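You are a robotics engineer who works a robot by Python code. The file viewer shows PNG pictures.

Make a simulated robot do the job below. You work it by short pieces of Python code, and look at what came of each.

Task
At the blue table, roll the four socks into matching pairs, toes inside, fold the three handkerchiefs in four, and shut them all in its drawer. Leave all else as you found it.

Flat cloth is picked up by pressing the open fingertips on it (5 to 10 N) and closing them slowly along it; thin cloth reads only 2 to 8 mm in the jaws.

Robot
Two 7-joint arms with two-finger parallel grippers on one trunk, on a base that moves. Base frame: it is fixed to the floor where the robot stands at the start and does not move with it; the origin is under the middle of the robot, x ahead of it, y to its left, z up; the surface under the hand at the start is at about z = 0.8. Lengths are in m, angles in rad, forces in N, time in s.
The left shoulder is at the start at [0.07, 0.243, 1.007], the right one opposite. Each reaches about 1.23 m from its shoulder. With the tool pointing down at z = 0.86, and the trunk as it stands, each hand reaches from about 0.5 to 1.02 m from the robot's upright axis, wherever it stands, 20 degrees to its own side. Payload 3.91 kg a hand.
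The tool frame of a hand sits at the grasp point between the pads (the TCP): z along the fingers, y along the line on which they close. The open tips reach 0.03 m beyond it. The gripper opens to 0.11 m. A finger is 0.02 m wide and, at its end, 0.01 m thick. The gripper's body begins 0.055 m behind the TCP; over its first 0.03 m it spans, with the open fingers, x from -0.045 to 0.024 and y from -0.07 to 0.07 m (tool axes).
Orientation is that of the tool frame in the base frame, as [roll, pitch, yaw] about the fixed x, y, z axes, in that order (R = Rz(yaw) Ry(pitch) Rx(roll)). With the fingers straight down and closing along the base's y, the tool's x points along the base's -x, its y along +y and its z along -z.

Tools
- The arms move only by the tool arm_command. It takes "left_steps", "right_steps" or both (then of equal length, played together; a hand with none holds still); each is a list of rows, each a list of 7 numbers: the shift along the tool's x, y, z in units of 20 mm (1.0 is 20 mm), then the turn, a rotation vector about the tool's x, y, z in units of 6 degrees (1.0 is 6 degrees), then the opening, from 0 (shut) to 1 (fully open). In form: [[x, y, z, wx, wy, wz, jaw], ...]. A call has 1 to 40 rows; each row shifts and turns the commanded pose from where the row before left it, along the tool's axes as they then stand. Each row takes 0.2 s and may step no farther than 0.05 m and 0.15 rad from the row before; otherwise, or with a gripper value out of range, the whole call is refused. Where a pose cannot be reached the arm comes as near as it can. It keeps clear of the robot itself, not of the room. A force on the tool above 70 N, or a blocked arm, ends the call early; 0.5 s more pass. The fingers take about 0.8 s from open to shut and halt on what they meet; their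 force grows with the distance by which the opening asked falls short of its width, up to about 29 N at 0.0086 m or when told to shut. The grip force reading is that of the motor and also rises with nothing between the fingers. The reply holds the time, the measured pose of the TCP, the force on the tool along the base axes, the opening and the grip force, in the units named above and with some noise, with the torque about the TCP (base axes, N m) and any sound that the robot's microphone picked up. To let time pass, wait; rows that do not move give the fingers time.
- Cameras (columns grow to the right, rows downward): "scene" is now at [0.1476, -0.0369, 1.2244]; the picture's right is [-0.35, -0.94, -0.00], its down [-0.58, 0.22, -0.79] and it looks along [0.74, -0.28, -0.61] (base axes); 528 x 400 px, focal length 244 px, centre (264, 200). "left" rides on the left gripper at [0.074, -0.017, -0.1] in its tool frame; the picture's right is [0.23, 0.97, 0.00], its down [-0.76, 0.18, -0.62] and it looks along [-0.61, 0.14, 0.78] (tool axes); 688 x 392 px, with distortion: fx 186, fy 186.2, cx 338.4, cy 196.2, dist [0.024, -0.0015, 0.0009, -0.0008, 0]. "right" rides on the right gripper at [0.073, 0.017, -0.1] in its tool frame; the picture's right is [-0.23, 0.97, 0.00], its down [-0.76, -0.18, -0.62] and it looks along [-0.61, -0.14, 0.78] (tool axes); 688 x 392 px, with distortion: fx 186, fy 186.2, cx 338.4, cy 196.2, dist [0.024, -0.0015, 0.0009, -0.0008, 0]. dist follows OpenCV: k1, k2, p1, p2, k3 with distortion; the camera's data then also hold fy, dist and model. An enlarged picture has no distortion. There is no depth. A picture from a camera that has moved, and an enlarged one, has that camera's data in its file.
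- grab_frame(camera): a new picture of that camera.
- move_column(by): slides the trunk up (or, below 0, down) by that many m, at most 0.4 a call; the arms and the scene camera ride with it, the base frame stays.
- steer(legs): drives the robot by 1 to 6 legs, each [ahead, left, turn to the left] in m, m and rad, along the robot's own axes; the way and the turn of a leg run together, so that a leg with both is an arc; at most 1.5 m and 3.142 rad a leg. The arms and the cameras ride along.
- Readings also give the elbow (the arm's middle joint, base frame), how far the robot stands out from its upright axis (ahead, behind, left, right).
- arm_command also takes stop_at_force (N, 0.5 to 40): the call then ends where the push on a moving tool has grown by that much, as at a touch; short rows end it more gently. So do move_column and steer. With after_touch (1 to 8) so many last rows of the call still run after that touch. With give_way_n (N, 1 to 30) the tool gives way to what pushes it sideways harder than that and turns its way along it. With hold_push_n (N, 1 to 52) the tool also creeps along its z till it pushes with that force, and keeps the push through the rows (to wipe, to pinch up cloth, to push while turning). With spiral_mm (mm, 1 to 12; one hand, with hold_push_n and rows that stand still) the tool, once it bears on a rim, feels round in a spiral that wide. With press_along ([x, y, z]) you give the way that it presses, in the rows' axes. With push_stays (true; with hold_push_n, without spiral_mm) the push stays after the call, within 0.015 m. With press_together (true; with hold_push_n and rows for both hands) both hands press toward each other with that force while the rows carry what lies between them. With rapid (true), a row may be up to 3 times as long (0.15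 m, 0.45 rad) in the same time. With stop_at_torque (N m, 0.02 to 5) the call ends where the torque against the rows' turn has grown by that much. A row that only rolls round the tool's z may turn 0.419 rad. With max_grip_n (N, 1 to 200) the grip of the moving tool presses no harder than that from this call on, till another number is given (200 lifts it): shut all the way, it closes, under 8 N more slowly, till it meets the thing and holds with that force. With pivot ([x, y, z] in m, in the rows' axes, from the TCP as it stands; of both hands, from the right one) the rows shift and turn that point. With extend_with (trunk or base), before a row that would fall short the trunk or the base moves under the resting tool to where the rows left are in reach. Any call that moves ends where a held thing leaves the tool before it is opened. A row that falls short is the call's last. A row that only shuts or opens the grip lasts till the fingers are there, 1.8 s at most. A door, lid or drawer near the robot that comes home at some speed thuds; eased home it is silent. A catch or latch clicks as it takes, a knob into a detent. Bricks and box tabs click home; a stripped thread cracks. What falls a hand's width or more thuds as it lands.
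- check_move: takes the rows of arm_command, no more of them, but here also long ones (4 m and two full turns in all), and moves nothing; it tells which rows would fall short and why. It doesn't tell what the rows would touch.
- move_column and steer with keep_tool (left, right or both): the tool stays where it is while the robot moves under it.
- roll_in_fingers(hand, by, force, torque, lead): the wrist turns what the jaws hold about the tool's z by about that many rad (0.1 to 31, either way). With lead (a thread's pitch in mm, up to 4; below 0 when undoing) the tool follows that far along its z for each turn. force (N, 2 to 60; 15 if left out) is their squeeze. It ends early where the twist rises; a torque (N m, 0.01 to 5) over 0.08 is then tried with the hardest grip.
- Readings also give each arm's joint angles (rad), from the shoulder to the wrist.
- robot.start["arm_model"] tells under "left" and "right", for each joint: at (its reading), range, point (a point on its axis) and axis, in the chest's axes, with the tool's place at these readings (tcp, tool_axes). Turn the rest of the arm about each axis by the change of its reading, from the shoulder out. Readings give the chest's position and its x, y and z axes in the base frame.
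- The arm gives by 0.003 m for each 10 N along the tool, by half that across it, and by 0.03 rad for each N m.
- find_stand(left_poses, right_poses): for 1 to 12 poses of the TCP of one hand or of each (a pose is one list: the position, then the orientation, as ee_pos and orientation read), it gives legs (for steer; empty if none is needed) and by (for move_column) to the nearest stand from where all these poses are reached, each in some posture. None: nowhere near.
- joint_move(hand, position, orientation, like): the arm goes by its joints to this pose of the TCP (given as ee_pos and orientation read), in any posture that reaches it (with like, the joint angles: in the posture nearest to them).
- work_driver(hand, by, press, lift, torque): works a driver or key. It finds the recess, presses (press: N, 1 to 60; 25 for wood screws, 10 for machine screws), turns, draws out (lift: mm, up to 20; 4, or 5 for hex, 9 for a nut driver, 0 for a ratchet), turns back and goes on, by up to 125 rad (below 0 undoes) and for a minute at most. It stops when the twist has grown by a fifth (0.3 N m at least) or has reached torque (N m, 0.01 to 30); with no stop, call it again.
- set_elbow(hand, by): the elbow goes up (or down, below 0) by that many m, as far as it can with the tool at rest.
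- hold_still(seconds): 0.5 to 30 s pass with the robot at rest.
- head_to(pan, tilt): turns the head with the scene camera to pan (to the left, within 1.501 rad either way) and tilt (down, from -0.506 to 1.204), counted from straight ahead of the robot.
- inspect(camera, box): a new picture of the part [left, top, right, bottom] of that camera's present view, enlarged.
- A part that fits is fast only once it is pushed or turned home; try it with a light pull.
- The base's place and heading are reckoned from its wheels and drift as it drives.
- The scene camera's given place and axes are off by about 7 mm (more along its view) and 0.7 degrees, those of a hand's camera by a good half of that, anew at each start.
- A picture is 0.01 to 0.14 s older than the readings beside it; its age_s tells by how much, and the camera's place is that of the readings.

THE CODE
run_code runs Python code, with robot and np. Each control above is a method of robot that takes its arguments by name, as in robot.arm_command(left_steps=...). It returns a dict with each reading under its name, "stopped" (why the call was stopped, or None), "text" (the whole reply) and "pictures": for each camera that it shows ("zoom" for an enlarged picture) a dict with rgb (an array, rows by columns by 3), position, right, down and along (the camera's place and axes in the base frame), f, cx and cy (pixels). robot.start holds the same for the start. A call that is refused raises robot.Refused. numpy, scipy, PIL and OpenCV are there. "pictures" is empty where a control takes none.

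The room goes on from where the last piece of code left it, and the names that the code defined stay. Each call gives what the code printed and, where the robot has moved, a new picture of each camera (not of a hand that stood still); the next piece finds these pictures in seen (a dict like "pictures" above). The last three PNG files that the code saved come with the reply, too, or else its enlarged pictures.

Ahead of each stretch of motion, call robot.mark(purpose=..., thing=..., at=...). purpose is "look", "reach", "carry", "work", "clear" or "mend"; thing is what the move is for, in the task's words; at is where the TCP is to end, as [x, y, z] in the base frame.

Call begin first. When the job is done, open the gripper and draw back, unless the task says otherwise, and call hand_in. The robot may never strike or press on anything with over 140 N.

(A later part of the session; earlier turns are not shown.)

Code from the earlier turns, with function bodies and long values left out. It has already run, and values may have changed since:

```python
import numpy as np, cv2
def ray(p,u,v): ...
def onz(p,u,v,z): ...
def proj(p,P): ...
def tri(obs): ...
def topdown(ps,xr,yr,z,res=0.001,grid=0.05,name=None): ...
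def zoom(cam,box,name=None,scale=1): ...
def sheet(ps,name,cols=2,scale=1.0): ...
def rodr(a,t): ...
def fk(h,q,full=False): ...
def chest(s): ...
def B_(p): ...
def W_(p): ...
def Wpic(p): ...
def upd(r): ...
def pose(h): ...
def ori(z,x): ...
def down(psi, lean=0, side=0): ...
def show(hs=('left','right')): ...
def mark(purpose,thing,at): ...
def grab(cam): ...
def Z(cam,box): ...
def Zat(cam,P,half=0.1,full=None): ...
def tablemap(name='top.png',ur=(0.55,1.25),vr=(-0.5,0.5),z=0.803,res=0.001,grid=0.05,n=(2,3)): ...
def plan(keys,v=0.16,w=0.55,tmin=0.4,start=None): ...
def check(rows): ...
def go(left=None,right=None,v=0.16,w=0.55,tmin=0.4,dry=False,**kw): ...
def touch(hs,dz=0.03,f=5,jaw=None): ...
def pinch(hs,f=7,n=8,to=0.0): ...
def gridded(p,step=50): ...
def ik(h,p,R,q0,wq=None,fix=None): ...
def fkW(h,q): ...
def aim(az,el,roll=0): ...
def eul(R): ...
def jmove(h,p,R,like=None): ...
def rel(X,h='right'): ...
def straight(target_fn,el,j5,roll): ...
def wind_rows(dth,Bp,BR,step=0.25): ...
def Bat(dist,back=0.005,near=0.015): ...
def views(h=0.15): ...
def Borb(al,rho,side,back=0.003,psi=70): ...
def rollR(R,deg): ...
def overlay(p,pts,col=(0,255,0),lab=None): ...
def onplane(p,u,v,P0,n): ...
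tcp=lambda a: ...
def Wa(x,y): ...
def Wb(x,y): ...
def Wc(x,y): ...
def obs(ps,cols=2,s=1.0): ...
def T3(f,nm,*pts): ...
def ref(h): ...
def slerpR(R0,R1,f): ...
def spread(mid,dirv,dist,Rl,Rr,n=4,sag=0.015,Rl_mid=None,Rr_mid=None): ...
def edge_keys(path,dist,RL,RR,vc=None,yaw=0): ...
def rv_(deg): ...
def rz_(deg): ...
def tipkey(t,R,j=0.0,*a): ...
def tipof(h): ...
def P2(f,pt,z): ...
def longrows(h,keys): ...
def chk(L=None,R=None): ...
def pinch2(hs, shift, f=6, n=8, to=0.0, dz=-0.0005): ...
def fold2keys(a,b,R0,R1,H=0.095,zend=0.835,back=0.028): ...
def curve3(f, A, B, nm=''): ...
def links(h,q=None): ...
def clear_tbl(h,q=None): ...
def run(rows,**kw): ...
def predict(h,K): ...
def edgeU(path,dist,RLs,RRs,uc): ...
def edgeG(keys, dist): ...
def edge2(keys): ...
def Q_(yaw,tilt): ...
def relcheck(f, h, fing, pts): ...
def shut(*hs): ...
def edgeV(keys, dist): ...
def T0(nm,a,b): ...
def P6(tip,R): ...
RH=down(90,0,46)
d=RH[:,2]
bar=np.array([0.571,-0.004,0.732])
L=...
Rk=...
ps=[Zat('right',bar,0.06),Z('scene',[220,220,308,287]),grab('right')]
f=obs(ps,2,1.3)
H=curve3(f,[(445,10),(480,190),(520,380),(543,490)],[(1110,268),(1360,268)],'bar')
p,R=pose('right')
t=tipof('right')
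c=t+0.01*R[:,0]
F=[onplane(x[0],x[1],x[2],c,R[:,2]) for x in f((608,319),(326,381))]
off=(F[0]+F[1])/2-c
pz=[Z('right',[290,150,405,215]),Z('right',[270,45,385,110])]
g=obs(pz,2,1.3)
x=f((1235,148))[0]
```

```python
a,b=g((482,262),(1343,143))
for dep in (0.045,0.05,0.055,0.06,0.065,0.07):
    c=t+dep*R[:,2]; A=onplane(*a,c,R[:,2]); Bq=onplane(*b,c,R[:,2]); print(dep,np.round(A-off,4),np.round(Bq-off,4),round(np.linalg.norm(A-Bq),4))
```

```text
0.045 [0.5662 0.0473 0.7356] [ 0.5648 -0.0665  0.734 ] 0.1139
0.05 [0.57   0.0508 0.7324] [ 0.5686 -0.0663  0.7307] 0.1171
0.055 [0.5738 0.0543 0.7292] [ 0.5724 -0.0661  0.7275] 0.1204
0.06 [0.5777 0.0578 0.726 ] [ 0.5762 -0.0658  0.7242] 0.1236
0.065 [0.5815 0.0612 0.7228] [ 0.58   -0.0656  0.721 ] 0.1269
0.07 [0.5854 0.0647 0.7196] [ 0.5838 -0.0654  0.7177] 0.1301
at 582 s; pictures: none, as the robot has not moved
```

```python
bar=np.array([0.571,-0.005,0.731])
mark('reach','drawer handle',tuple(bar-0.016*d))
r=go(right=[tipkey(bar-0.012*d,RH,0.028,0.6)])
r=go(right=[tipkey(bar+0.014*d,RH,0.028,0.6)],stop_at_force=6); show()
ps=[Zat('right',bar,0.05)]
r=run({'right':[[0,0,0,0,0,0,0.0]]}); show()
ps+=[Zat('right',bar,0.05)]
sheet(ps,'s.png',2,1.3)
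```

```text
["right joints allow a turn about the tool's z of: [4.189, -4.014]", 'stops so far: 1']
["right joints allow a turn about the tool's z of: [4.189, -4.014]", 'stops so far: 1']
left p [0.9253 0.0962 0.8938] z [ 0.   -0.03 -1.  ] x [-1. -0.  0.] w 0.041 gf 0.1 F [ 0.3 -0.4  0.2] q [ 1.26  0.44 -1.34  1.25  1.29 -1.54  0.79] elb [0.54 0.43 1.11]
right p [ 0.559  -0.0045  0.7424] z [ 0.71 -0.   -0.7 ] x [-0.01 -1.    0.  ] w 0.0275 gf 0.0 F [-0.4 -0.8 -0.1] q [ 1.14  0.49 -1.98  2.12  0.13 -1.54  0.35] elb [ 0.49 -0.47  1.04]
t 584.2 stopped None
["right joints allow a turn about the tool's z of: [4.189, -4.014]", 'stops so far: 1']
left p [0.9253 0.0962 0.8939] z [ 0.   -0.03 -1.  ] x [-1. -0.  0.] w 0.041 gf 0.1 F [ 0.3 -0.2  0.3] q [ 1.26  0.44 -1.34  1.25  1.29 -1.54  0.79] elb [0.54 0.43 1.11]
right p [ 0.559  -0.0044  0.742 ] z [ 0.71 -0.   -0.7 ] x [-0. -1.  0.] w 0.0098 gf 28.6 F [-0.7 -0.9 -0.1] q [ 1.14  0.49 -1.98  2.12  0.13 -1.54  0.35] elb [ 0.49 -0.47  1.04]
t 584.7 stopped None
at 585 s; pictures: scene, right, s.png
```

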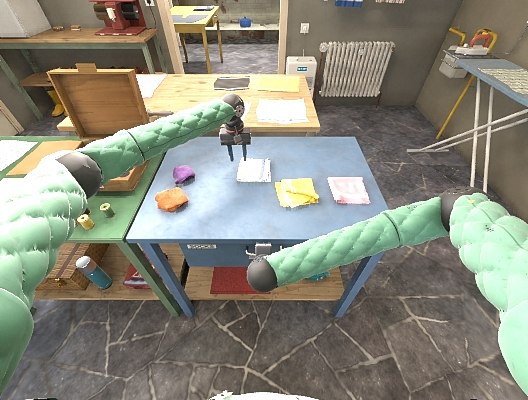

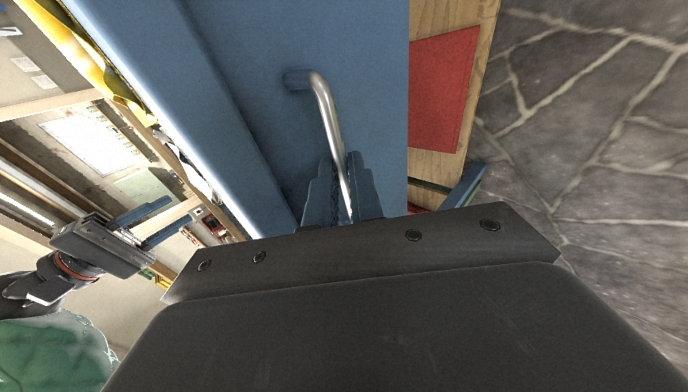

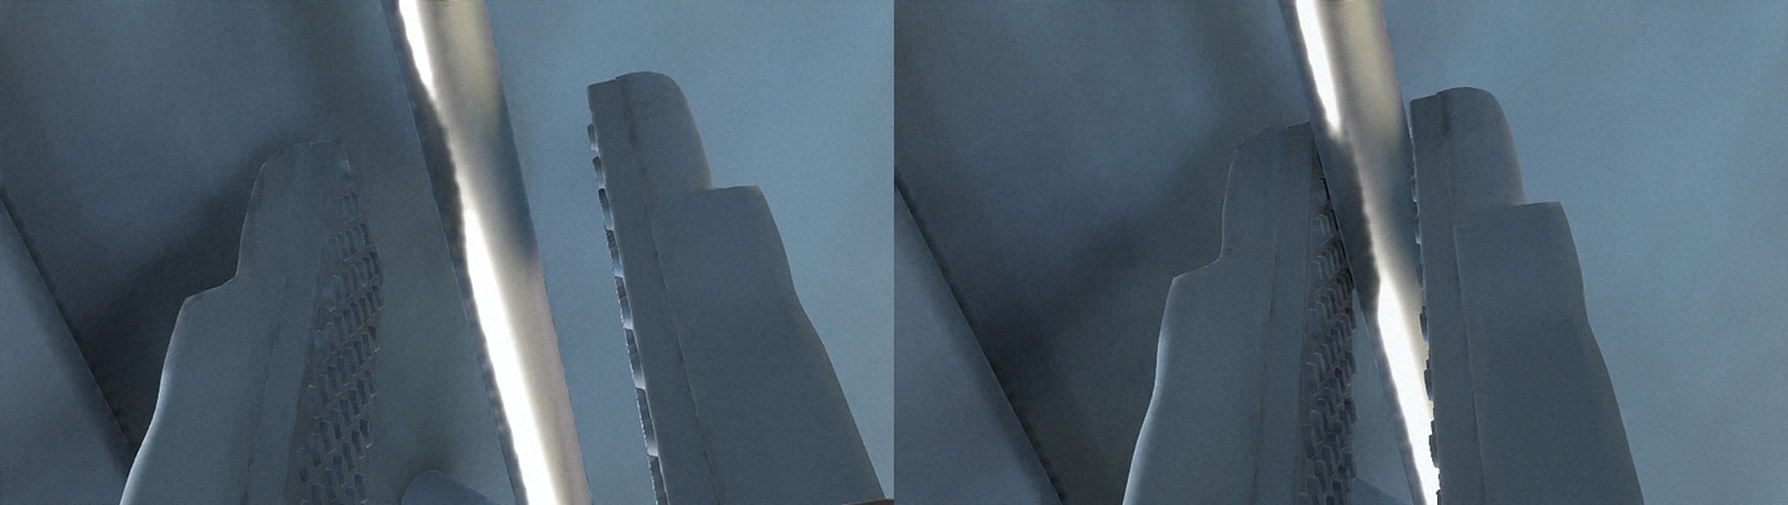

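```python
p,R=pose('right'); mark('work','drawer: pull open',tuple(p-[0.18,0,0]))
st=[0.003,0.006,0.010,0.014]+[0.018]*7+[0.012,0.006,0.003]
rows=[[*map(float,R.T@np.array([-s,0,0])/0.02),0,0,0,0.0] for s in st]
r=run({'right':rows},give_way_n=8); show(); print(r['text'][-400:])
ps=[Z('scene',[150,200,380,374])]; sheet(ps,'s.png',1,2.0); f=obs(ps,1,2.0)
```

```text
["right joints allow a turn about the tool's z of: [3.84, -4.014]", 'stops so far: 1']
left p [0.9254 0.0967 0.8937] z [ 0.   -0.03 -1.  ] x [-1. -0.  0.] w 0.041 gf 0.0 F [0.3 0.  0. ] q [ 1.26  0.44 -1.34  1.25  1.29 -1.53  0.79] elb [0.54 0.43 1.11]
right p [ 0.3807 -0.0029  0.7421] z [ 0.72 -0.   -0.7 ] x [-0. -1.  0.] w 0.0098 gf 29.0 F [ 4.3  6.5 -0.3] q [ 0.95  0.44 -2.06  2.32 -0.08 -1.85  0.41] elb [ 0.45 -0.45  0.95]
t 588.0 stopped None
elbow: [0.28, -0.57, 0.951]
right joints allow a turn about the tool's z of: [3.84, -4.014]
trunk travel left (down, up): [-0.701, 0.239]
robot x, y, heading: [-0.0187, 0.0046, -0.33]
stands out: [1.0, 0.27, 0.53, 0.53]
chest position: [-0.0061, 0.0012, 1.255]
chest axes: [[0.9453, -0.3261, -0.0101], [0.3261, 0.9453, -0.0009], [0.0099, -0.0024, 0.9999]]
head pan, tilt: [0.0, 0.799]
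stops so far: 1
at 588 s; pictures: scene, right, s.png
```

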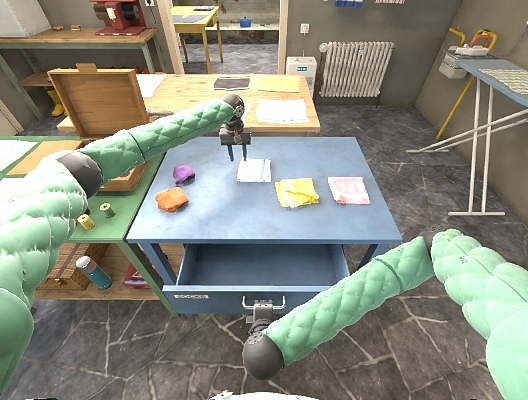

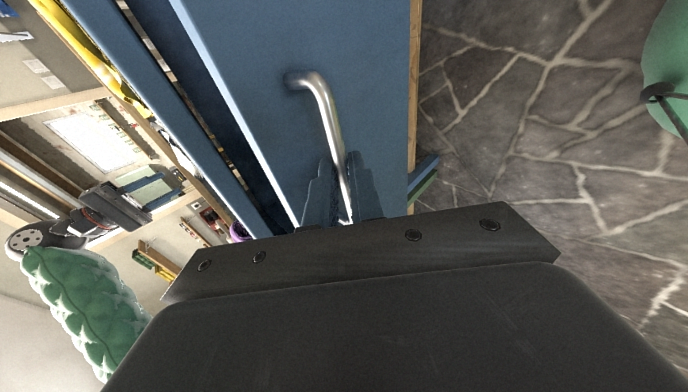

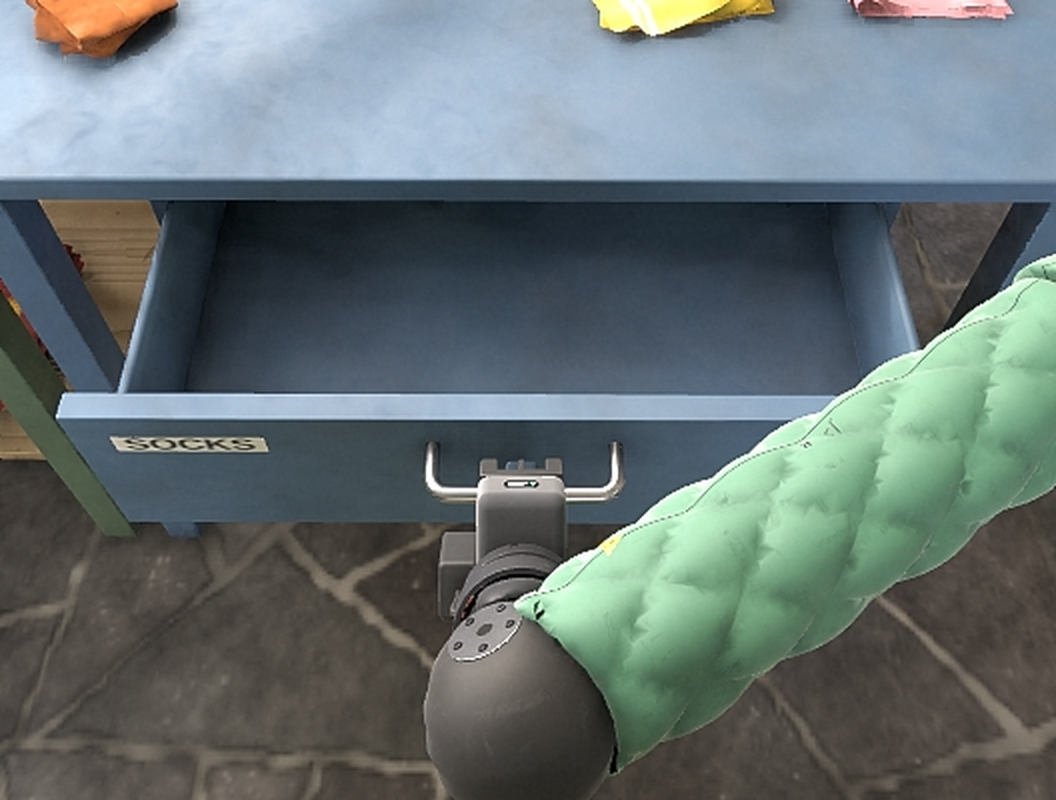

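```python
p,R=pose('right'); mark('work','drawer: pull open',tuple(p-[0.11,0,0]))
dirv=np.array([-1,0.018,0])
rows=[[*map(float,R.T@(dirv*0.005)/0.02),0,0,0,0.0] for s in range(22)]
print(robot.check_move(right_steps=rows)['text'][:300])
r=run({'right':rows},give_way_n=6,stop_at_force=12); show()
ps=[Z('scene',[140,200,390,390])]; sheet(ps,'s.png',1,2.0); f=obs(ps,1,2.0)
```

```text
every row is in reach
["right joints allow a turn about the tool's z of: [3.665, -3.316]", 'stops so far: 1', "stopped in row 22 (right hand): the force on the tool changed by as much as was asked; the commanded pose now lies on the row's line, as far along as the tool got"]
left p [0.925  0.0966 0.8941] z [ 0.   -0.03 -1.  ] x [-1. -0.  0.] w 0.041 gf 0.0 F [ 0.4 -0.4 -0.1] q [ 1.26  0.43 -1.34  1.24  1.29 -1.53  0.79] elb [0.54 0.43 1.11]
right p [ 0.2738 -0.0019  0.7421] z [ 0.72 -0.01 -0.7 ] x [-0.01 -1.    0.01] w 0.0098 gf 29.1 F [-5.  -3.2 -0.1] q [ 0.78  0.4  -2.11  2.38 -0.25 -2.04  0.38] elb [ 0.39 -0.43  0.88]
t 592.9 stopped stopped in row 22 (right hand): the force on the tool changed by as much as was asked; the commanded pose now lies on the row's line, as far along as the tool got
at 593 s; pictures: scene, right, s.png
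```

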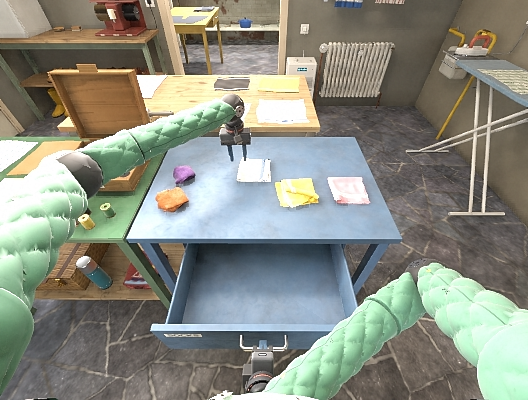

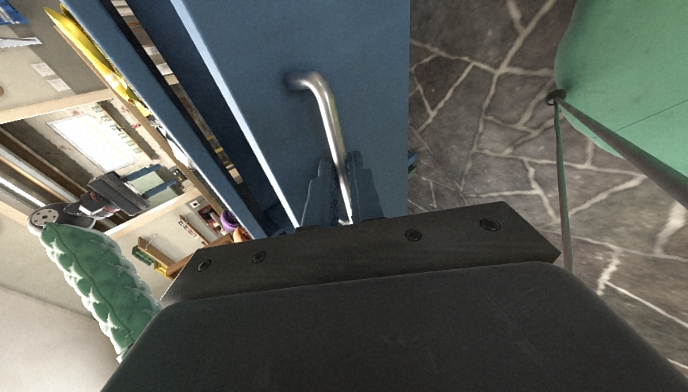

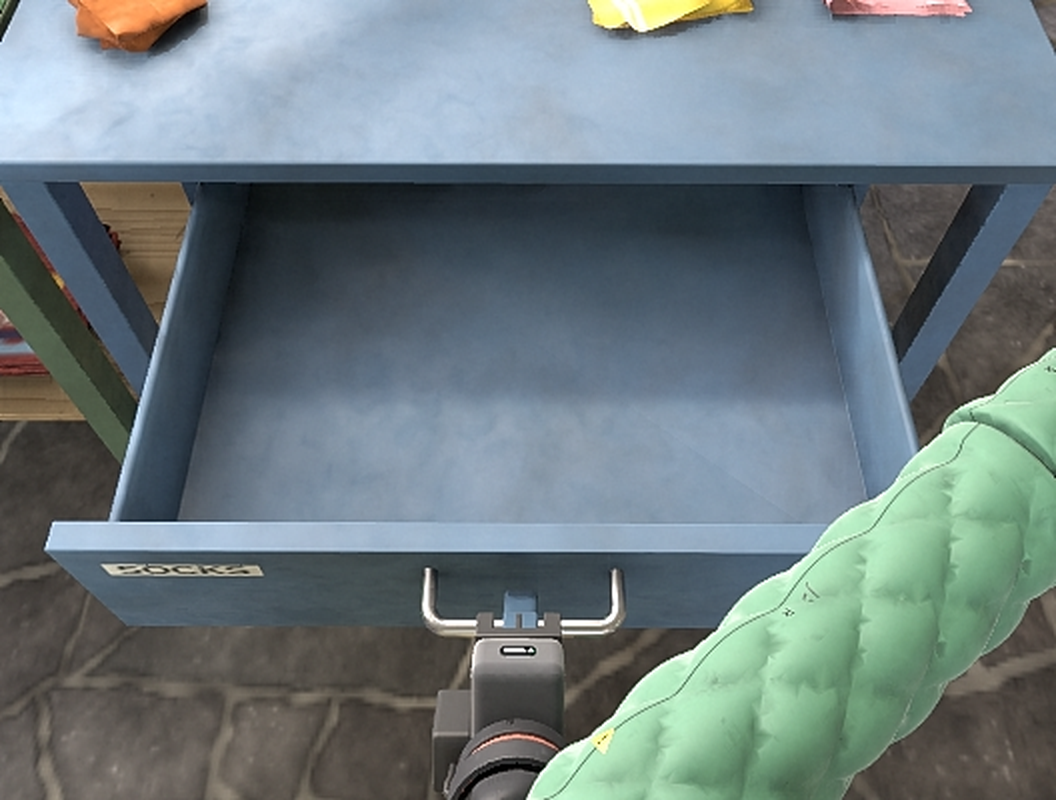

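```python
for z in (0.60,0.61,0.62): print('floor',z,[np.round(onz(*x,z),3)[:2].tolist() for x in f((178,518),(247,187),(866,500),(803,187))])
for z in (0.73,0.745,0.76): print('wall top',z,[np.round(onz(*x,z),3)[:2].tolist() for x in f((120,518),(205,187),(908,450),(846,187))])
for z in (0.755,0.765): print('front top',z,[np.round(onz(*x,z),3)[:2].tolist() for x in f((52,521),(45,550),(520,522),(520,551))])
print('bar',np.round(onz(*f((570,628))[0],0.731),3),'edge',np.round(onz(*f((520,163))[0],0.8),3))
p=grab('right'); print(np.round(tipof('right'),4))
```

```text
floor 0.6 [[0.394, 0.266], [0.699, 0.267], [0.404, -0.275], [0.695, -0.282]]
floor 0.61 [[0.391, 0.263], [0.692, 0.264], [0.401, -0.272], [0.689, -0.278]]
floor 0.62 [[0.388, 0.26], [0.685, 0.261], [0.397, -0.268], [0.682, -0.275]]
wall top 0.73 [[0.354, 0.264], [0.613, 0.262], [0.395, -0.27], [0.61, -0.275]]
wall top 0.745 [[0.35, 0.259], [0.603, 0.256], [0.389, -0.265], [0.6, -0.27]]
wall top 0.76 [[0.345, 0.253], [0.593, 0.251], [0.384, -0.259], [0.59, -0.264]]
front top 0.755 [[0.345, 0.298], [0.328, 0.297], [0.343, -0.001], [0.326, -0.001]]
front top 0.765 [[0.342, 0.294], [0.325, 0.293], [0.34, -0.001], [0.323, -0.001]]
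bar [ 0.288 -0.032  0.731] edge [ 0.587 -0.002  0.8  ]
[ 0.2953 -0.0022  0.7212]
at 593 s; pictures: none, as the robot has not moved
```

```python
barO=tipof('right')-0.014*pose('right')[1][:,2]; print(barO)
pl=grab('left'); 
for px in ((366,71),(316,201)): print(np.round(onz(pl,*px,0.81),4))
RP=down(0,0,4)
R1=down(90,0,42); R2=down(90,0,34)
Rk=[tipkey(barO+0.012*R1[:,2],R1,0.026,0.6),tipkey(barO-0.025*R2[:,2],R2,0.028,0.6),tipkey((0.29,-0.03,0.83),down(80,0,14),0.034,0.8),tipkey((0.55,-0.17,0.90),down(40,0,6),0.04,1.5),tipkey((0.808,-0.275,0.86),RP,0.042,1.6)]
tl=tipof('left'); Rl0=pose('left')[1]
L=[tipkey(tl,Rl0,0.041,0.6),tipkey(tl,Rl0,0.041,0.6),tipkey(tl,Rl0,0.041,0.8),tipkey(tl,Rl0,0.041,1.5),tipkey((0.93,0.088,0.835),RP,0.042,1.6)]
go(left=L,right=Rk,dry=True,v=0.22); predict('right',Rk)
```

```text
[ 0.28530106 -0.00205588  0.73094847]
[0.8624 0.1023 0.81  ]
[1.0103 0.0839 0.81  ]
26 rows; right hand would fall short: row 7, 8, 9, 10, 11, 12, 13, 14, 15, 16, 17, 18, 19 (row 7: the arm would meet the robot's body; short by 0.016 m and 0.07 rad; another posture of the arm reaches the last pose; with extend_with the robot looks for a place from which the rows are in reach)
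right [ 0.77  0.41 -2.07  2.39 -0.19 -2.    0.38] [ 0.39 -0.43  0.88] (0.186, 0.209)
right [ 0.55  0.48 -1.82  2.47 -0.18 -2.01  0.14] [ 0.3  -0.46  0.83] (0.27, 0.283)
right [ 0.83  0.45 -1.67  2.51  0.62 -2.01  0.52] [ 0.42 -0.45  0.91] (0.171, 0.203)
right [ 0.94  0.83 -1.17  2.28  1.1  -1.83  0.61] [ 0.37 -0.62  1.04] (0.287, 0.311)
right [ 1.    0.72 -1.07  1.63  1.1  -1.73  0.76] [ 0.42 -0.58  1.04] (0.248, 0.26)
at 593 s; pictures: scene
```

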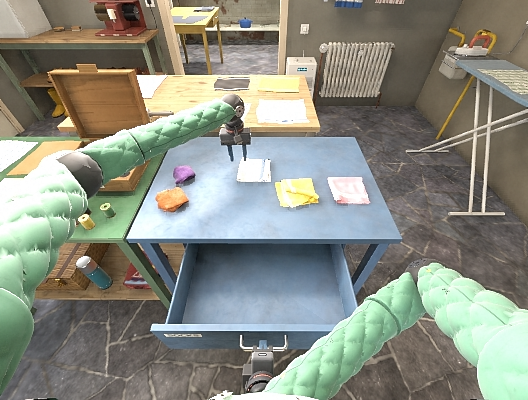

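```python
def tryR(name,K):
    print(name,end=': '); go(right=K,dry=True,v=0.22)
tail=[tipkey((0.60,-0.17,0.89),down(40,0,8),0.04,1.3),tipkey((0.808,-0.275,0.86),RP,0.042,1.5)]
for nm,s1,s2,s3,p3,p4 in [('a',40,28,18,(0.295,-0.002,0.785),(0.42,-0.03,0.83)),('b',36,20,10,(0.295,-0.002,0.785),(0.42,-0.03,0.83)),('c',42,34,30,(0.295,-0.002,0.785),(0.42,-0.03,0.81)),('d',40,28,24,(0.295,0.01,0.782),(0.43,0.0,0.81)),('e',40,28,24,(0.295,-0.03,0.782),(0.43,-0.09,0.81))]:
    R1=down(90,0,s1); R2=down(90,0,s2)
    K=[tipkey(barO+0.012*R1[:,2],R1,0.026,0.6),tipkey(barO-0.014*R2[:,2],R2,0.028,0.6),tipkey(p3,down(88,0,s3),0.03,0.6),tipkey(p4,down(75,0,s3-2),0.034,0.9)]+tail
    tryR(nm,K)
```

```text
a: 28 rows; every row is in reach
b: 28 rows; every row is in reach
c: 28 rows; right hand would fall short: row 8, 9 (row 8: the arm would meet the robot's body; short by 0.018 m and 0.017 rad; another posture of the arm reaches the last pose; with extend_with the robot looks for a place from which the rows are in reach)
d: 28 rows; every row is in reach
e: 28 rows; right hand would fall short: row 9, 10 (row 9: joint 4 at its end (1 is at the shoulder); short by 0.019 m and 0.017 rad; another posture of the arm reaches the last pose; with extend_with the robot looks for a place from which the rows are in reach)
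at 593 s; pictures: scene
```

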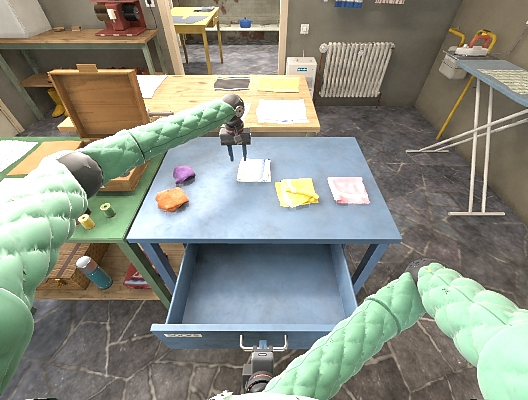

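```python
R1=down(90,0,40); R2=down(90,0,28)
Rk=[tipkey(barO+0.012*R1[:,2],R1,0.026,0.6),tipkey(barO-0.014*R2[:,2],R2,0.028,0.6),tipkey((0.296,-0.002,0.789),down(88,0,17),0.03,0.6),tipkey((0.42,-0.03,0.835),down(75,0,15),0.034,0.9),tipkey((0.60,-0.17,0.89),down(40,0,8),0.04,1.3),tipkey((0.808,-0.275,0.845),RP,0.042,1.5)]
RPl=down(-6,0,4)
L=[tipkey(tl,Rl0,0.041,t_) for t_ in (0.6,0.6,0.6,0.9,1.3)]+[tipkey((0.932,0.083,0.835),RPl,0.042,1.5)]
go(left=L,right=Rk,dry=True,v=0.22); predict('right',Rk)
mark('reach','pink and white handkerchiefs, their folds',(0.808,-0.275,0.875))
r=go(left=L,right=Rk,v=0.22); show()
ps=[Zat('left',[0.92,0.08,0.805],0.085),Zat('right',[0.80,-0.28,0.805],0.085),Z('scene',[225,145,385,266])]
sheet(ps,'s.png',2,1.3); f=obs(ps,2,1.3)
```

```text
28 rows; every row is in reach
right [ 0.77  0.42 -2.05  2.4  -0.15 -1.98  0.38] [ 0.39 -0.44  0.88] (0.187, 0.211)
right [ 0.75  0.45 -1.92  2.47  0.1  -1.95  0.35] [ 0.38 -0.45  0.88] (0.193, 0.217)
right [ 0.76  0.47 -1.71  2.51  0.42 -1.96  0.33] [ 0.39 -0.46  0.89] (0.186, 0.215)
right [ 0.84  0.55 -1.44  2.43  0.69 -1.93  0.35] [ 0.41 -0.5   0.94] (0.19, 0.225)
right [ 0.89  0.76 -1.09  2.18  1.03 -1.87  0.5 ] [ 0.38 -0.59  1.01] (0.259, 0.282)
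right [ 0.92  0.69 -0.97  1.62  1.03 -1.77  0.72] [ 0.41 -0.56  1.01] (0.22, 0.235)
["left joints allow a turn about the tool's z of: [3.665, -2.443]", "right joints allow a turn about the tool's z of: [2.443, -3.84]", 'stops so far: 1']
left p [0.9329 0.0847 0.865 ] z [-0.01 -0.07 -1.  ] x [-0.99  0.11 -0.  ] w 0.041 gf 0.0 F [ 0.  -0.1  0.1] q [ 1.23  0.41 -1.34  1.2   1.3  -1.49  0.65] elb [0.54 0.42 1.09]
right p [ 0.8085 -0.2737  0.8761] z [ 0.   -0.07 -1.  ] x [-1. -0.  0.] w 0.041 gf 0.2 F [-0.5 -0.6 -0.2] q [ 1.07  0.75 -1.19  1.63  1.16 -1.66  0.79] elb [ 0.42 -0.59  1.07]
t 600.0 stopped None
at 600 s; pictures: scene, right, left, s.png
```

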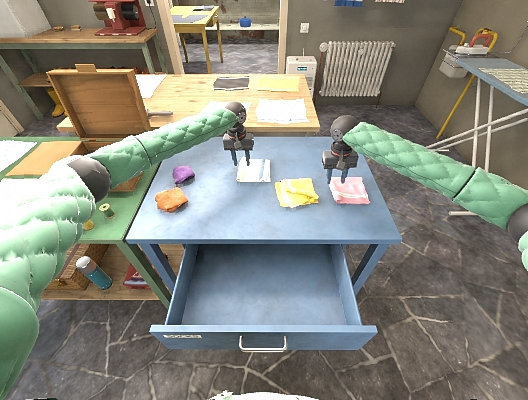

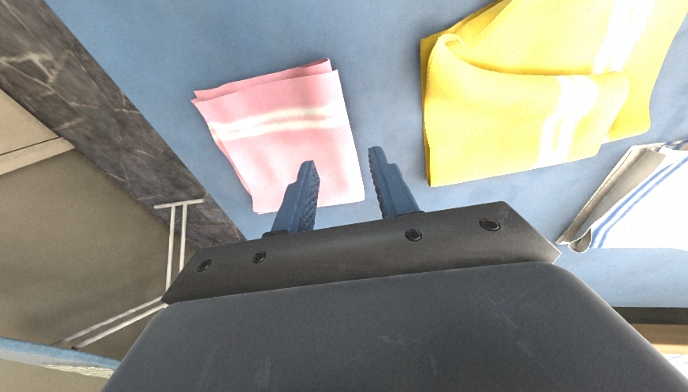

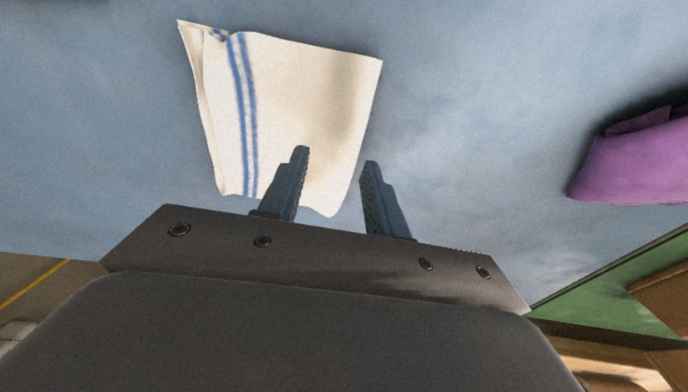

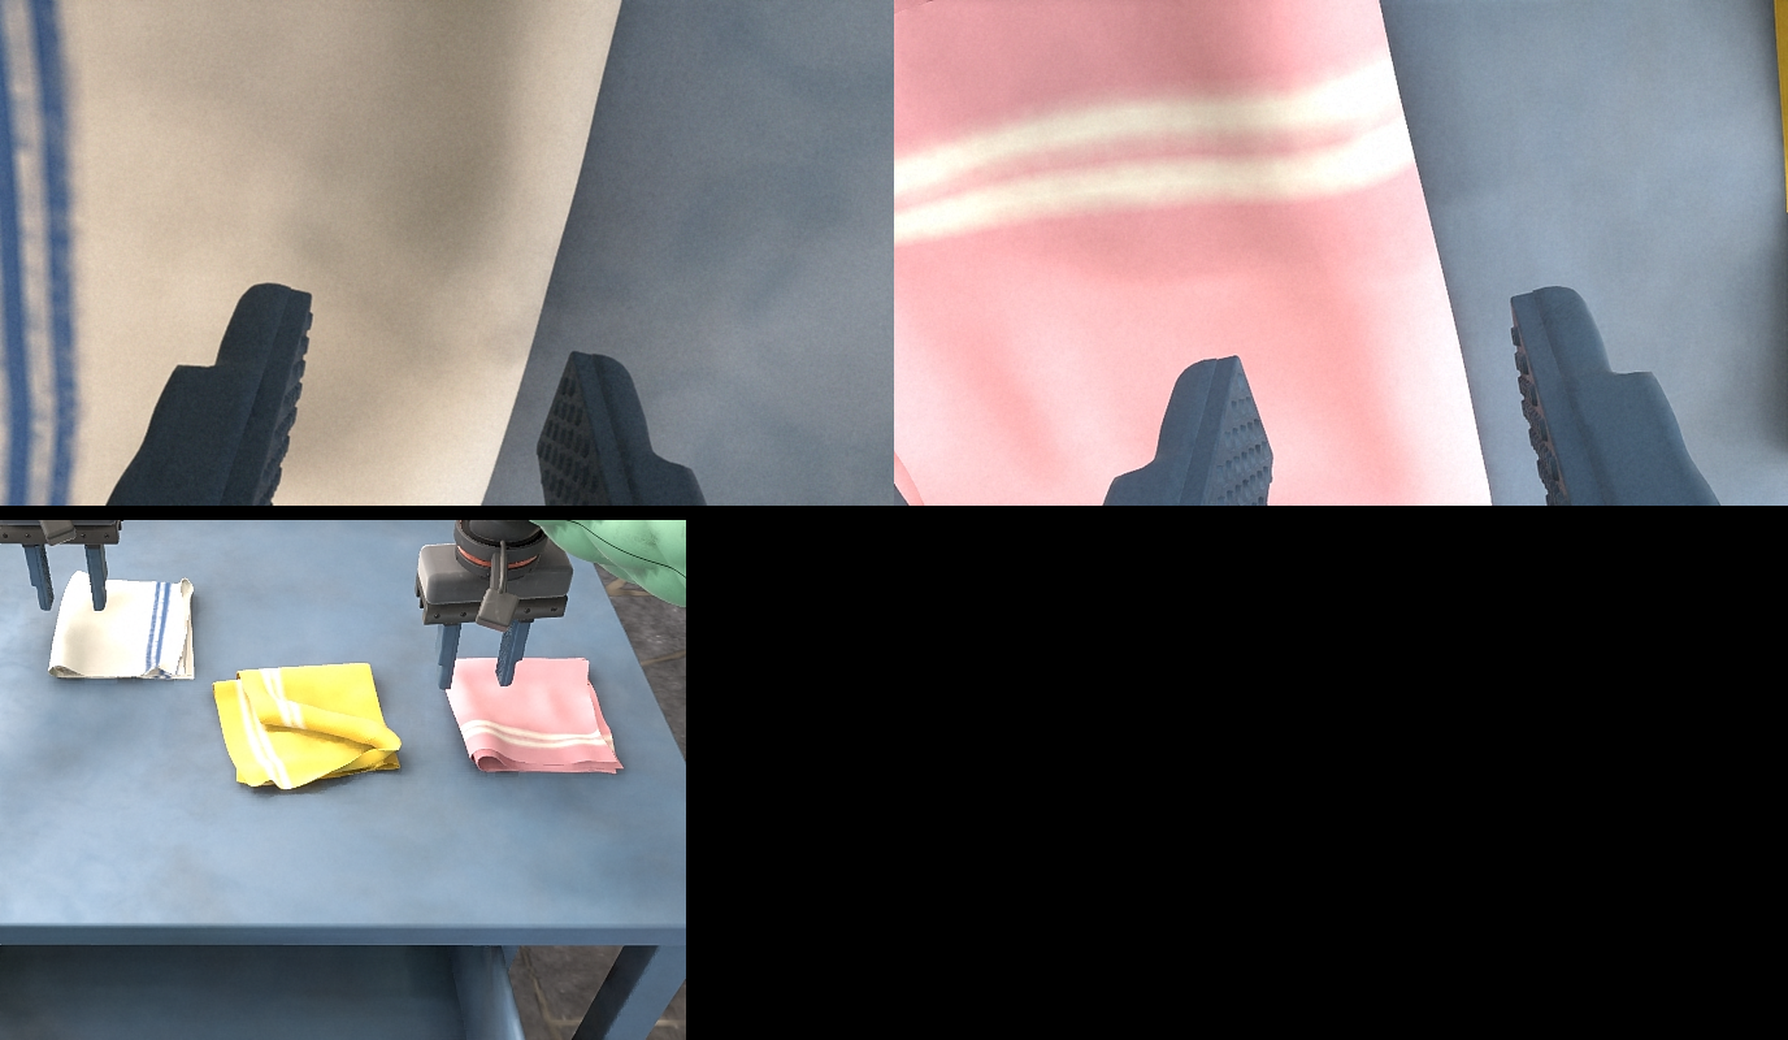

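```python
def relz(f,h,fing,pts,z):
    p,R=pose(h); t=tipof(h); c=t+0.01*R[:,0]
    F=[onplane(x[0],x[1],x[2],c,R[:,2]) for x in f(*fing)]; off=(F[0]+F[1])/2-c; off[2]=0
    print(h,'tips',np.round(t,4),'off',np.round(off,4)); out=[]
    for x in pts:
        x=f(x)[0] if len(x)==2 else x
        P=onz(x[0],x[1],x[2],z)-off; out.append(P); print('  ',np.round(P,4))
    return out
pl,pr=grab('left'),grab('right')
A=relz(f,'left',[(311,294),(571,352)],[(pl,382,60),(620,5),(545,300),(485,500),(pl,333,217)],0.808)
Bp=relz(f,'right',[(1238,356),(1511,296)],[(pr,338,70),(1382,5),(1445,290),(1492,500),(pr,365,200)],0.808)
```

```text
left tips [0.9327 0.0827 0.8351] off [-0.0017 -0.0023  0.    ]
   [0.8637 0.1046 0.808 ]
   [0.8776 0.1045 0.808 ]
   [0.9276 0.1023 0.808 ]
   [0.9769 0.0982 0.808 ]
   [1.016  0.0871 0.808 ]
right tips [ 0.8085 -0.2757  0.8462] off [-0.0021  0.0048  0.    ]
   [ 0.75   -0.2684  0.808 ]
   [ 0.7627 -0.2683  0.808 ]
   [ 0.8119 -0.2669  0.808 ]
   [ 0.8631 -0.2653  0.808 ]
   [ 0.8792 -0.2663  0.808 ]
at 600 s; pictures: none, as the robot has not moved
```

```python
RPl=down(-3,0,4)
mark('work','white handkerchief, pinch its fold',(0.932,0.075,0.833))
r=go(left=[tipkey((0.932,0.087,0.812),RPl,0.042,0.6)])
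r=touch(['left'],0.016,3); show()
r=pinch2(['left'],{'left':(-0.0007,-0.013,0)},f=6.5,n=7,dz=-0.001); show()
tl=tipof('left')
r=go(left=[tipkey(tl+[0,0,0.005],RPl,0,0.4),tipkey(tl+[0,-0.006,0.035],RPl,0,0.6)]); show()
ps=[Z('left',[200,20,480,180]),Z('scene',[210,135,298,202])]
sheet(ps,'s.png',2,1.3); f=obs(ps,2,1.3)
```

```text
["left joints allow a turn about the tool's z of: [3.665, -2.967]", 'stops so far: 1']
["left joints allow a turn about the tool's z of: [3.665, -2.443]", 'stops so far: 1', "stopped in row 4 (left hand): the force on the tool changed by as much as was asked; the commanded pose now lies on the row's line, as far along as the tool got"]
left p [0.9311 0.0883 0.8316] z [-0.01 -0.07 -1.  ] x [-1.    0.05  0.  ] w 0.041 gf 0.0 F [ 0.2 -0.3  0.2] q [ 1.19  0.4  -1.34  1.18  1.27 -1.46  0.69] elb [0.53 0.42 1.08]
right p [ 0.8086 -0.2737  0.8761] z [ 0.   -0.07 -1.  ] x [-1. -0.  0.] w 0.041 gf 0.1 F [-0.7 -0.4 -0.2] q [ 1.07  0.75 -1.19  1.63  1.16 -1.66  0.79] elb [ 0.42 -0.59  1.07]
t 602.4 stopped stopped in row 4 (left hand): the force on the tool changed by as much as was asked; the commanded pose now lies on the row's line, as far along as the tool got
["left joints allow a turn about the tool's z of: [3.665, -2.443]", 'stops so far: 1']
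left p [0.9315 0.0766 0.8312] z [-0.01 -0.07 -1.  ] x [-1.    0.05  0.  ] w 0.008 gf 5.0 F [-0.1  1.3  6.4] q [ 1.19  0.39 -1.34  1.17  1.26 -1.46  0.7 ] elb [0.54 0.41 1.07]
right p [ 0.8084 -0.2738  0.8763] z [ 0.   -0.07 -1.  ] x [-1. -0.  0.] w 0.041 gf 0.0 F [-1.  -0.4 -0.2] q [ 1.07  0.75 -1.19  1.63  1.16 -1.66  0.79] elb [ 0.42 -0.59  1.07]
t 604.8 stopped None
["left joints allow a turn about the tool's z of: [3.665, -2.967]", 'stops so far: 1']
left p [0.9305 0.07   0.8635] z [-0.   -0.07 -1.  ] x [-1.    0.06 -0.  ] w 0.0029 gf 24.3 F [ 0.3 -0.3 -0.4] q [ 1.21  0.39 -1.32  1.2   1.27 -1.49  0.72] elb [0.54 0.41 1.09]
right p [ 0.8086 -0.2739  0.8762] z [ 0.   -0.07 -1.  ] x [-1. -0.  0.] w 0.041 gf 0.0 F [-1.  -0.5 -0.1] q [ 1.07  0.75 -1.19  1.63  1.16 -1.66  0.79] elb [ 0.42 -0.59  1.07]
t 606.2 stopped None
at 606 s; pictures: scene, left, s.png
```

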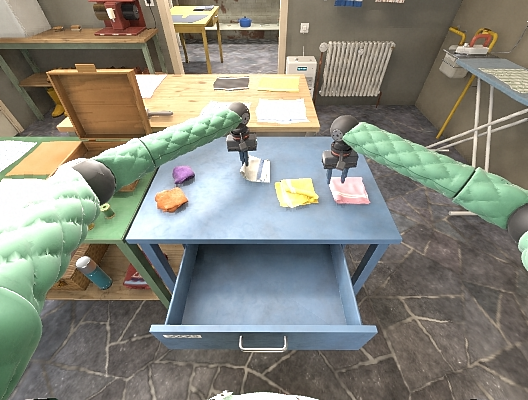

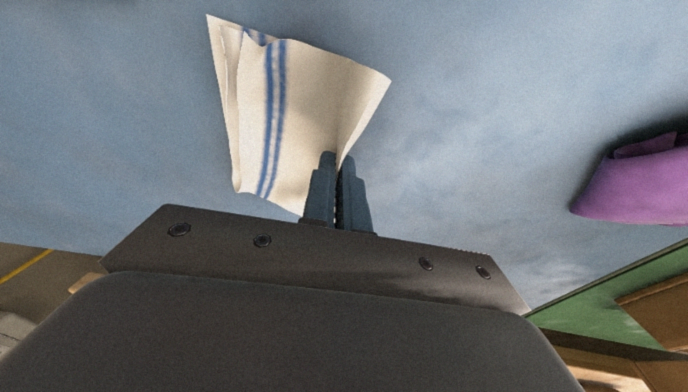

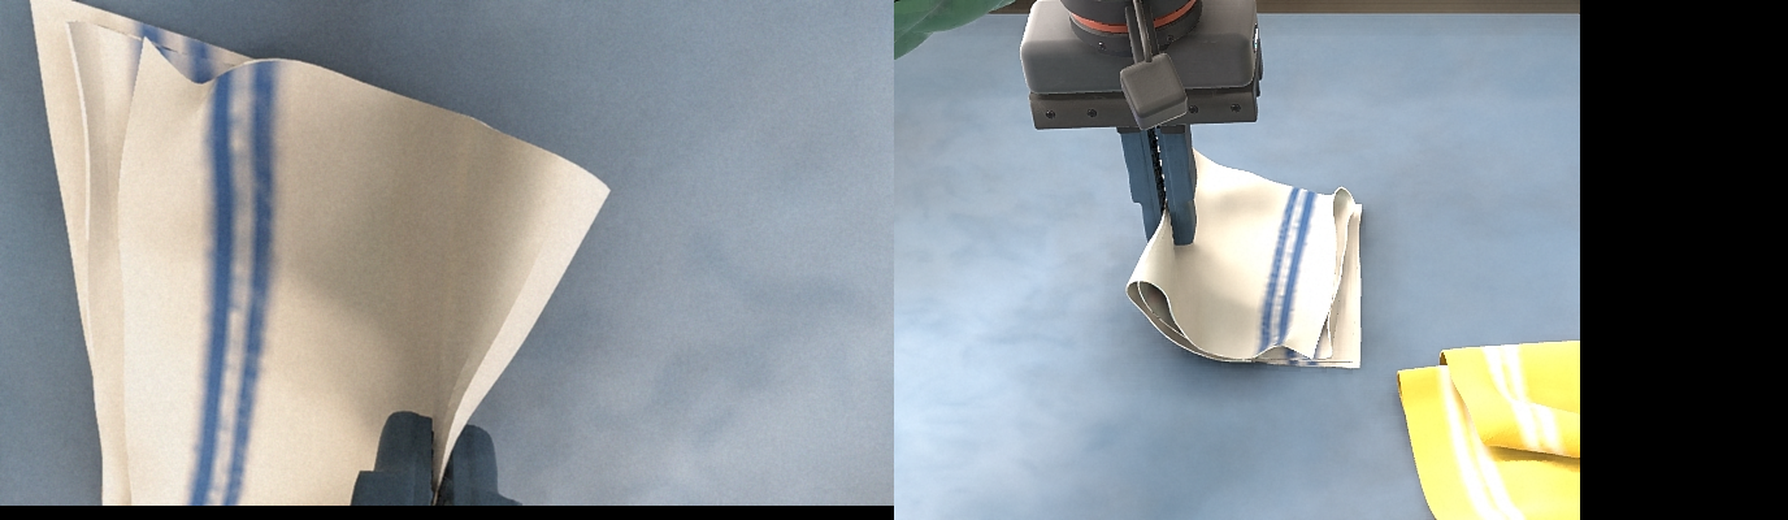

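```python
RD=down(0,0,0)
L=[tipkey((0.925,0.035,0.90),down(-3,0,2),0,0.8),tipkey((0.84,0.01,0.955),RD,0,0.9),tipkey((0.55,-0.075,0.95),RD,0,1.7),tipkey((0.50,-0.09,0.87),RD,0,0.9),tipkey((0.50,-0.092,0.765),RD,0,1.0)]
go(left=L,dry=True,v=0.2); predict('left',L+[tipkey((0.5,0.04,0.625),down(0,0,22),0)])
mark('carry','white handkerchief into the drawer',(0.50,-0.092,0.795))
r=go(left=L,v=0.2); show()
ps=[Z('left',[200,0,480,160]),Z('scene',[220,220,360,326]),grab('left'),grab('right')]
sheet(ps,'s.png',2,1.3); f=obs(ps,2,1.3)
```

```text
27 rows; every row is in reach
left [ 1.28  0.36 -1.32  1.24  1.28 -1.59  0.79] [0.56 0.39 1.12] (0.304, 0.316)
left [ 1.3   0.42 -1.31  1.51  1.3  -1.7   1.04] [0.55 0.42 1.13] (0.317, 0.328)
left [ 1.19  0.41 -1.35  2.1   1.29 -1.8   1.63] [0.54 0.42 1.07] (0.262, 0.276)
left [ 1.1   0.39 -1.45  2.13  1.15 -1.75  1.69] [0.52 0.41 1.02] (0.211, 0.232)
left [ 1.01  0.39 -1.55  2.04  1.01 -1.63  1.63] [0.49 0.41 0.98] (0.172, 0.202)
left [ 0.8   0.77 -1.56  2.02  0.92 -0.98  1.3 ] [0.36 0.59 0.96] (0.096, 0.096)
["left joints allow a turn about the tool's z of: [4.887, -1.745]", 'stops so far: 1']
left p [ 0.5003 -0.0922  0.7957] z [-0. -0. -1.] x [-1. -0.  0.] w 0.0029 gf 23.9 F [ 0.3 -0.3 -0.1] q [ 1.06  0.39 -1.6   2.04  1.04 -1.58  1.66] elb [0.5  0.41 1.  ]
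right p [ 0.8084 -0.2737  0.8764] z [ 0.   -0.07 -1.  ] x [-1. -0.  0.] w 0.041 gf 0.1 F [-1.  -0.7 -0.4] q [ 1.07  0.75 -1.19  1.62  1.15 -1.66  0.79] elb [ 0.42 -0.59  1.07]
t 612.1 stopped None
at 613 s; pictures: scene, left, s.png
```

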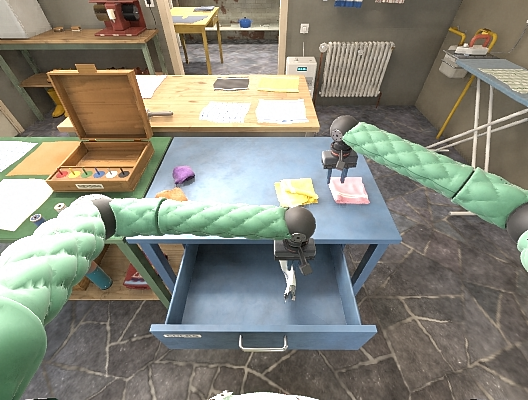

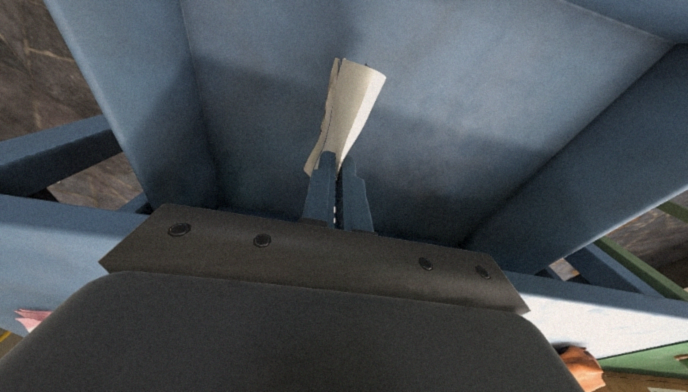

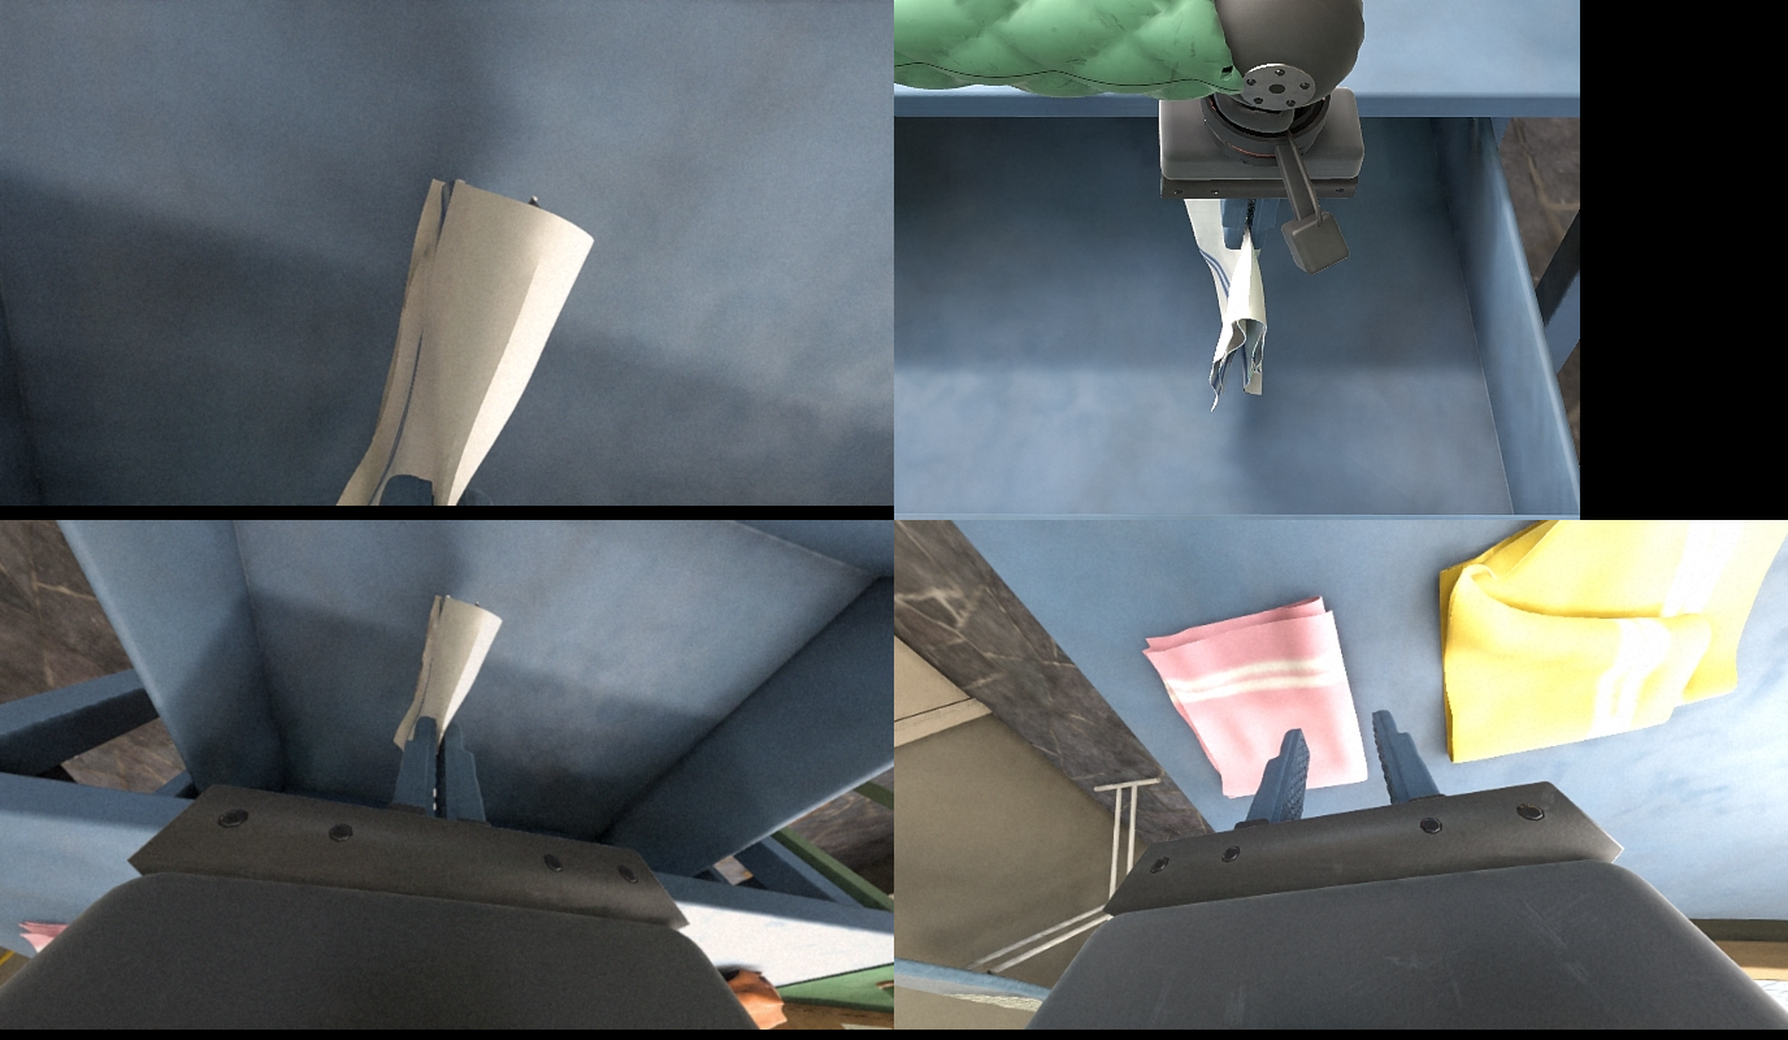

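```python
for z in (0.60,0.61,0.62): print(z,[np.round(onz(*x,z),3)[:2].tolist() for x in f((600,840),(875,578),(240,545),(285,790),(1452,215),(1508,510))])
T3(f,'bottom',(433,181),(1260,393)); T3(f,'spine near',(593,240),(1228,322))
```

```text
0.6 [[0.741, 0.285], [0.341, 0.278], [0.446, -0.285], [0.744, -0.294], [0.607, -0.279], [0.388, -0.272]]
0.61 [[0.73, 0.271], [0.344, 0.265], [0.446, -0.279], [0.733, -0.287], [0.601, -0.276], [0.385, -0.269]]
0.62 [[0.719, 0.258], [0.347, 0.252], [0.445, -0.273], [0.723, -0.281], [0.596, -0.273], [0.382, -0.266]]
bottom [ 0.4379 -0.107   0.673 ] [2.9 2.9]
spine near [ 0.4367 -0.0787  0.7787] [3.7 3.7]
at 613 s; pictures: none, as the robot has not moved
```

```python
def laykeys(u,v0,sg,psi=0,zf=0.615,hang=0.108):
    # sg=+1: sweep to the left
    s=1 if abs(psi)<90 else -1
    pts=[(0.006,hang+0.016,2,0.5),(0.032,hang-0.010,7,0.6),(0.092,0.050,16,0.9),(0.137,0.018,24,0.8)]
    return [tipkey((u,v0+sg*a,zf+h),down(psi,0,sg*s*tl_),0,t) for a,h,tl_,t in pts]
L=laykeys(0.50,-0.092,+1); go(left=L,dry=True); predict('left',L)
mark('carry','white handkerchief: lay it flat in the drawer',(0.50,0.057,0.66))
r=go(left=L); show()
ps=[Z('left',[100,20,480,237]),Z('scene',[200,230,340,336])]
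sheet(ps,'s.png',2,1.3); f=obs(ps,2,1.3)
```

```text
14 rows; every row is in reach
left [ 1.03  0.42 -1.62  2.03  1.   -1.52  1.63] [0.49 0.42 0.99] (0.183, 0.187)
left [ 0.99  0.51 -1.62  2.05  0.95 -1.4   1.58] [0.47 0.47 0.98] (0.163, 0.163)
left [ 0.91  0.67 -1.62  2.05  0.92 -1.14  1.44] [0.41 0.55 0.98] (0.121, 0.121)
left [ 0.85  0.79 -1.62  2.03  0.95 -0.91  1.3 ] [0.36 0.6  0.99] (0.098, 0.098)
["left joints allow a turn about the tool's z of: [5.061, -2.793]", 'stops so far: 1']
left p [0.5005 0.0569 0.6604] z [ 0.   -0.4  -0.91] x [-1. -0. -0.] w 0.0029 gf 23.7 F [ 0.4 -0.4 -0.4] q [ 0.84  0.78 -1.6   2.02  0.95 -0.92  1.3 ] elb [0.36 0.59 0.98]
right p [ 0.8085 -0.273   0.8764] z [ 0.   -0.07 -1.  ] x [-1. -0.  0.] w 0.041 gf 0.1 F [-0.6 -1.  -0.4] q [ 1.07  0.75 -1.19  1.62  1.16 -1.66  0.78] elb [ 0.42 -0.59  1.07]
t 617.0 stopped None
at 617 s; pictures: scene, left, s.png
```

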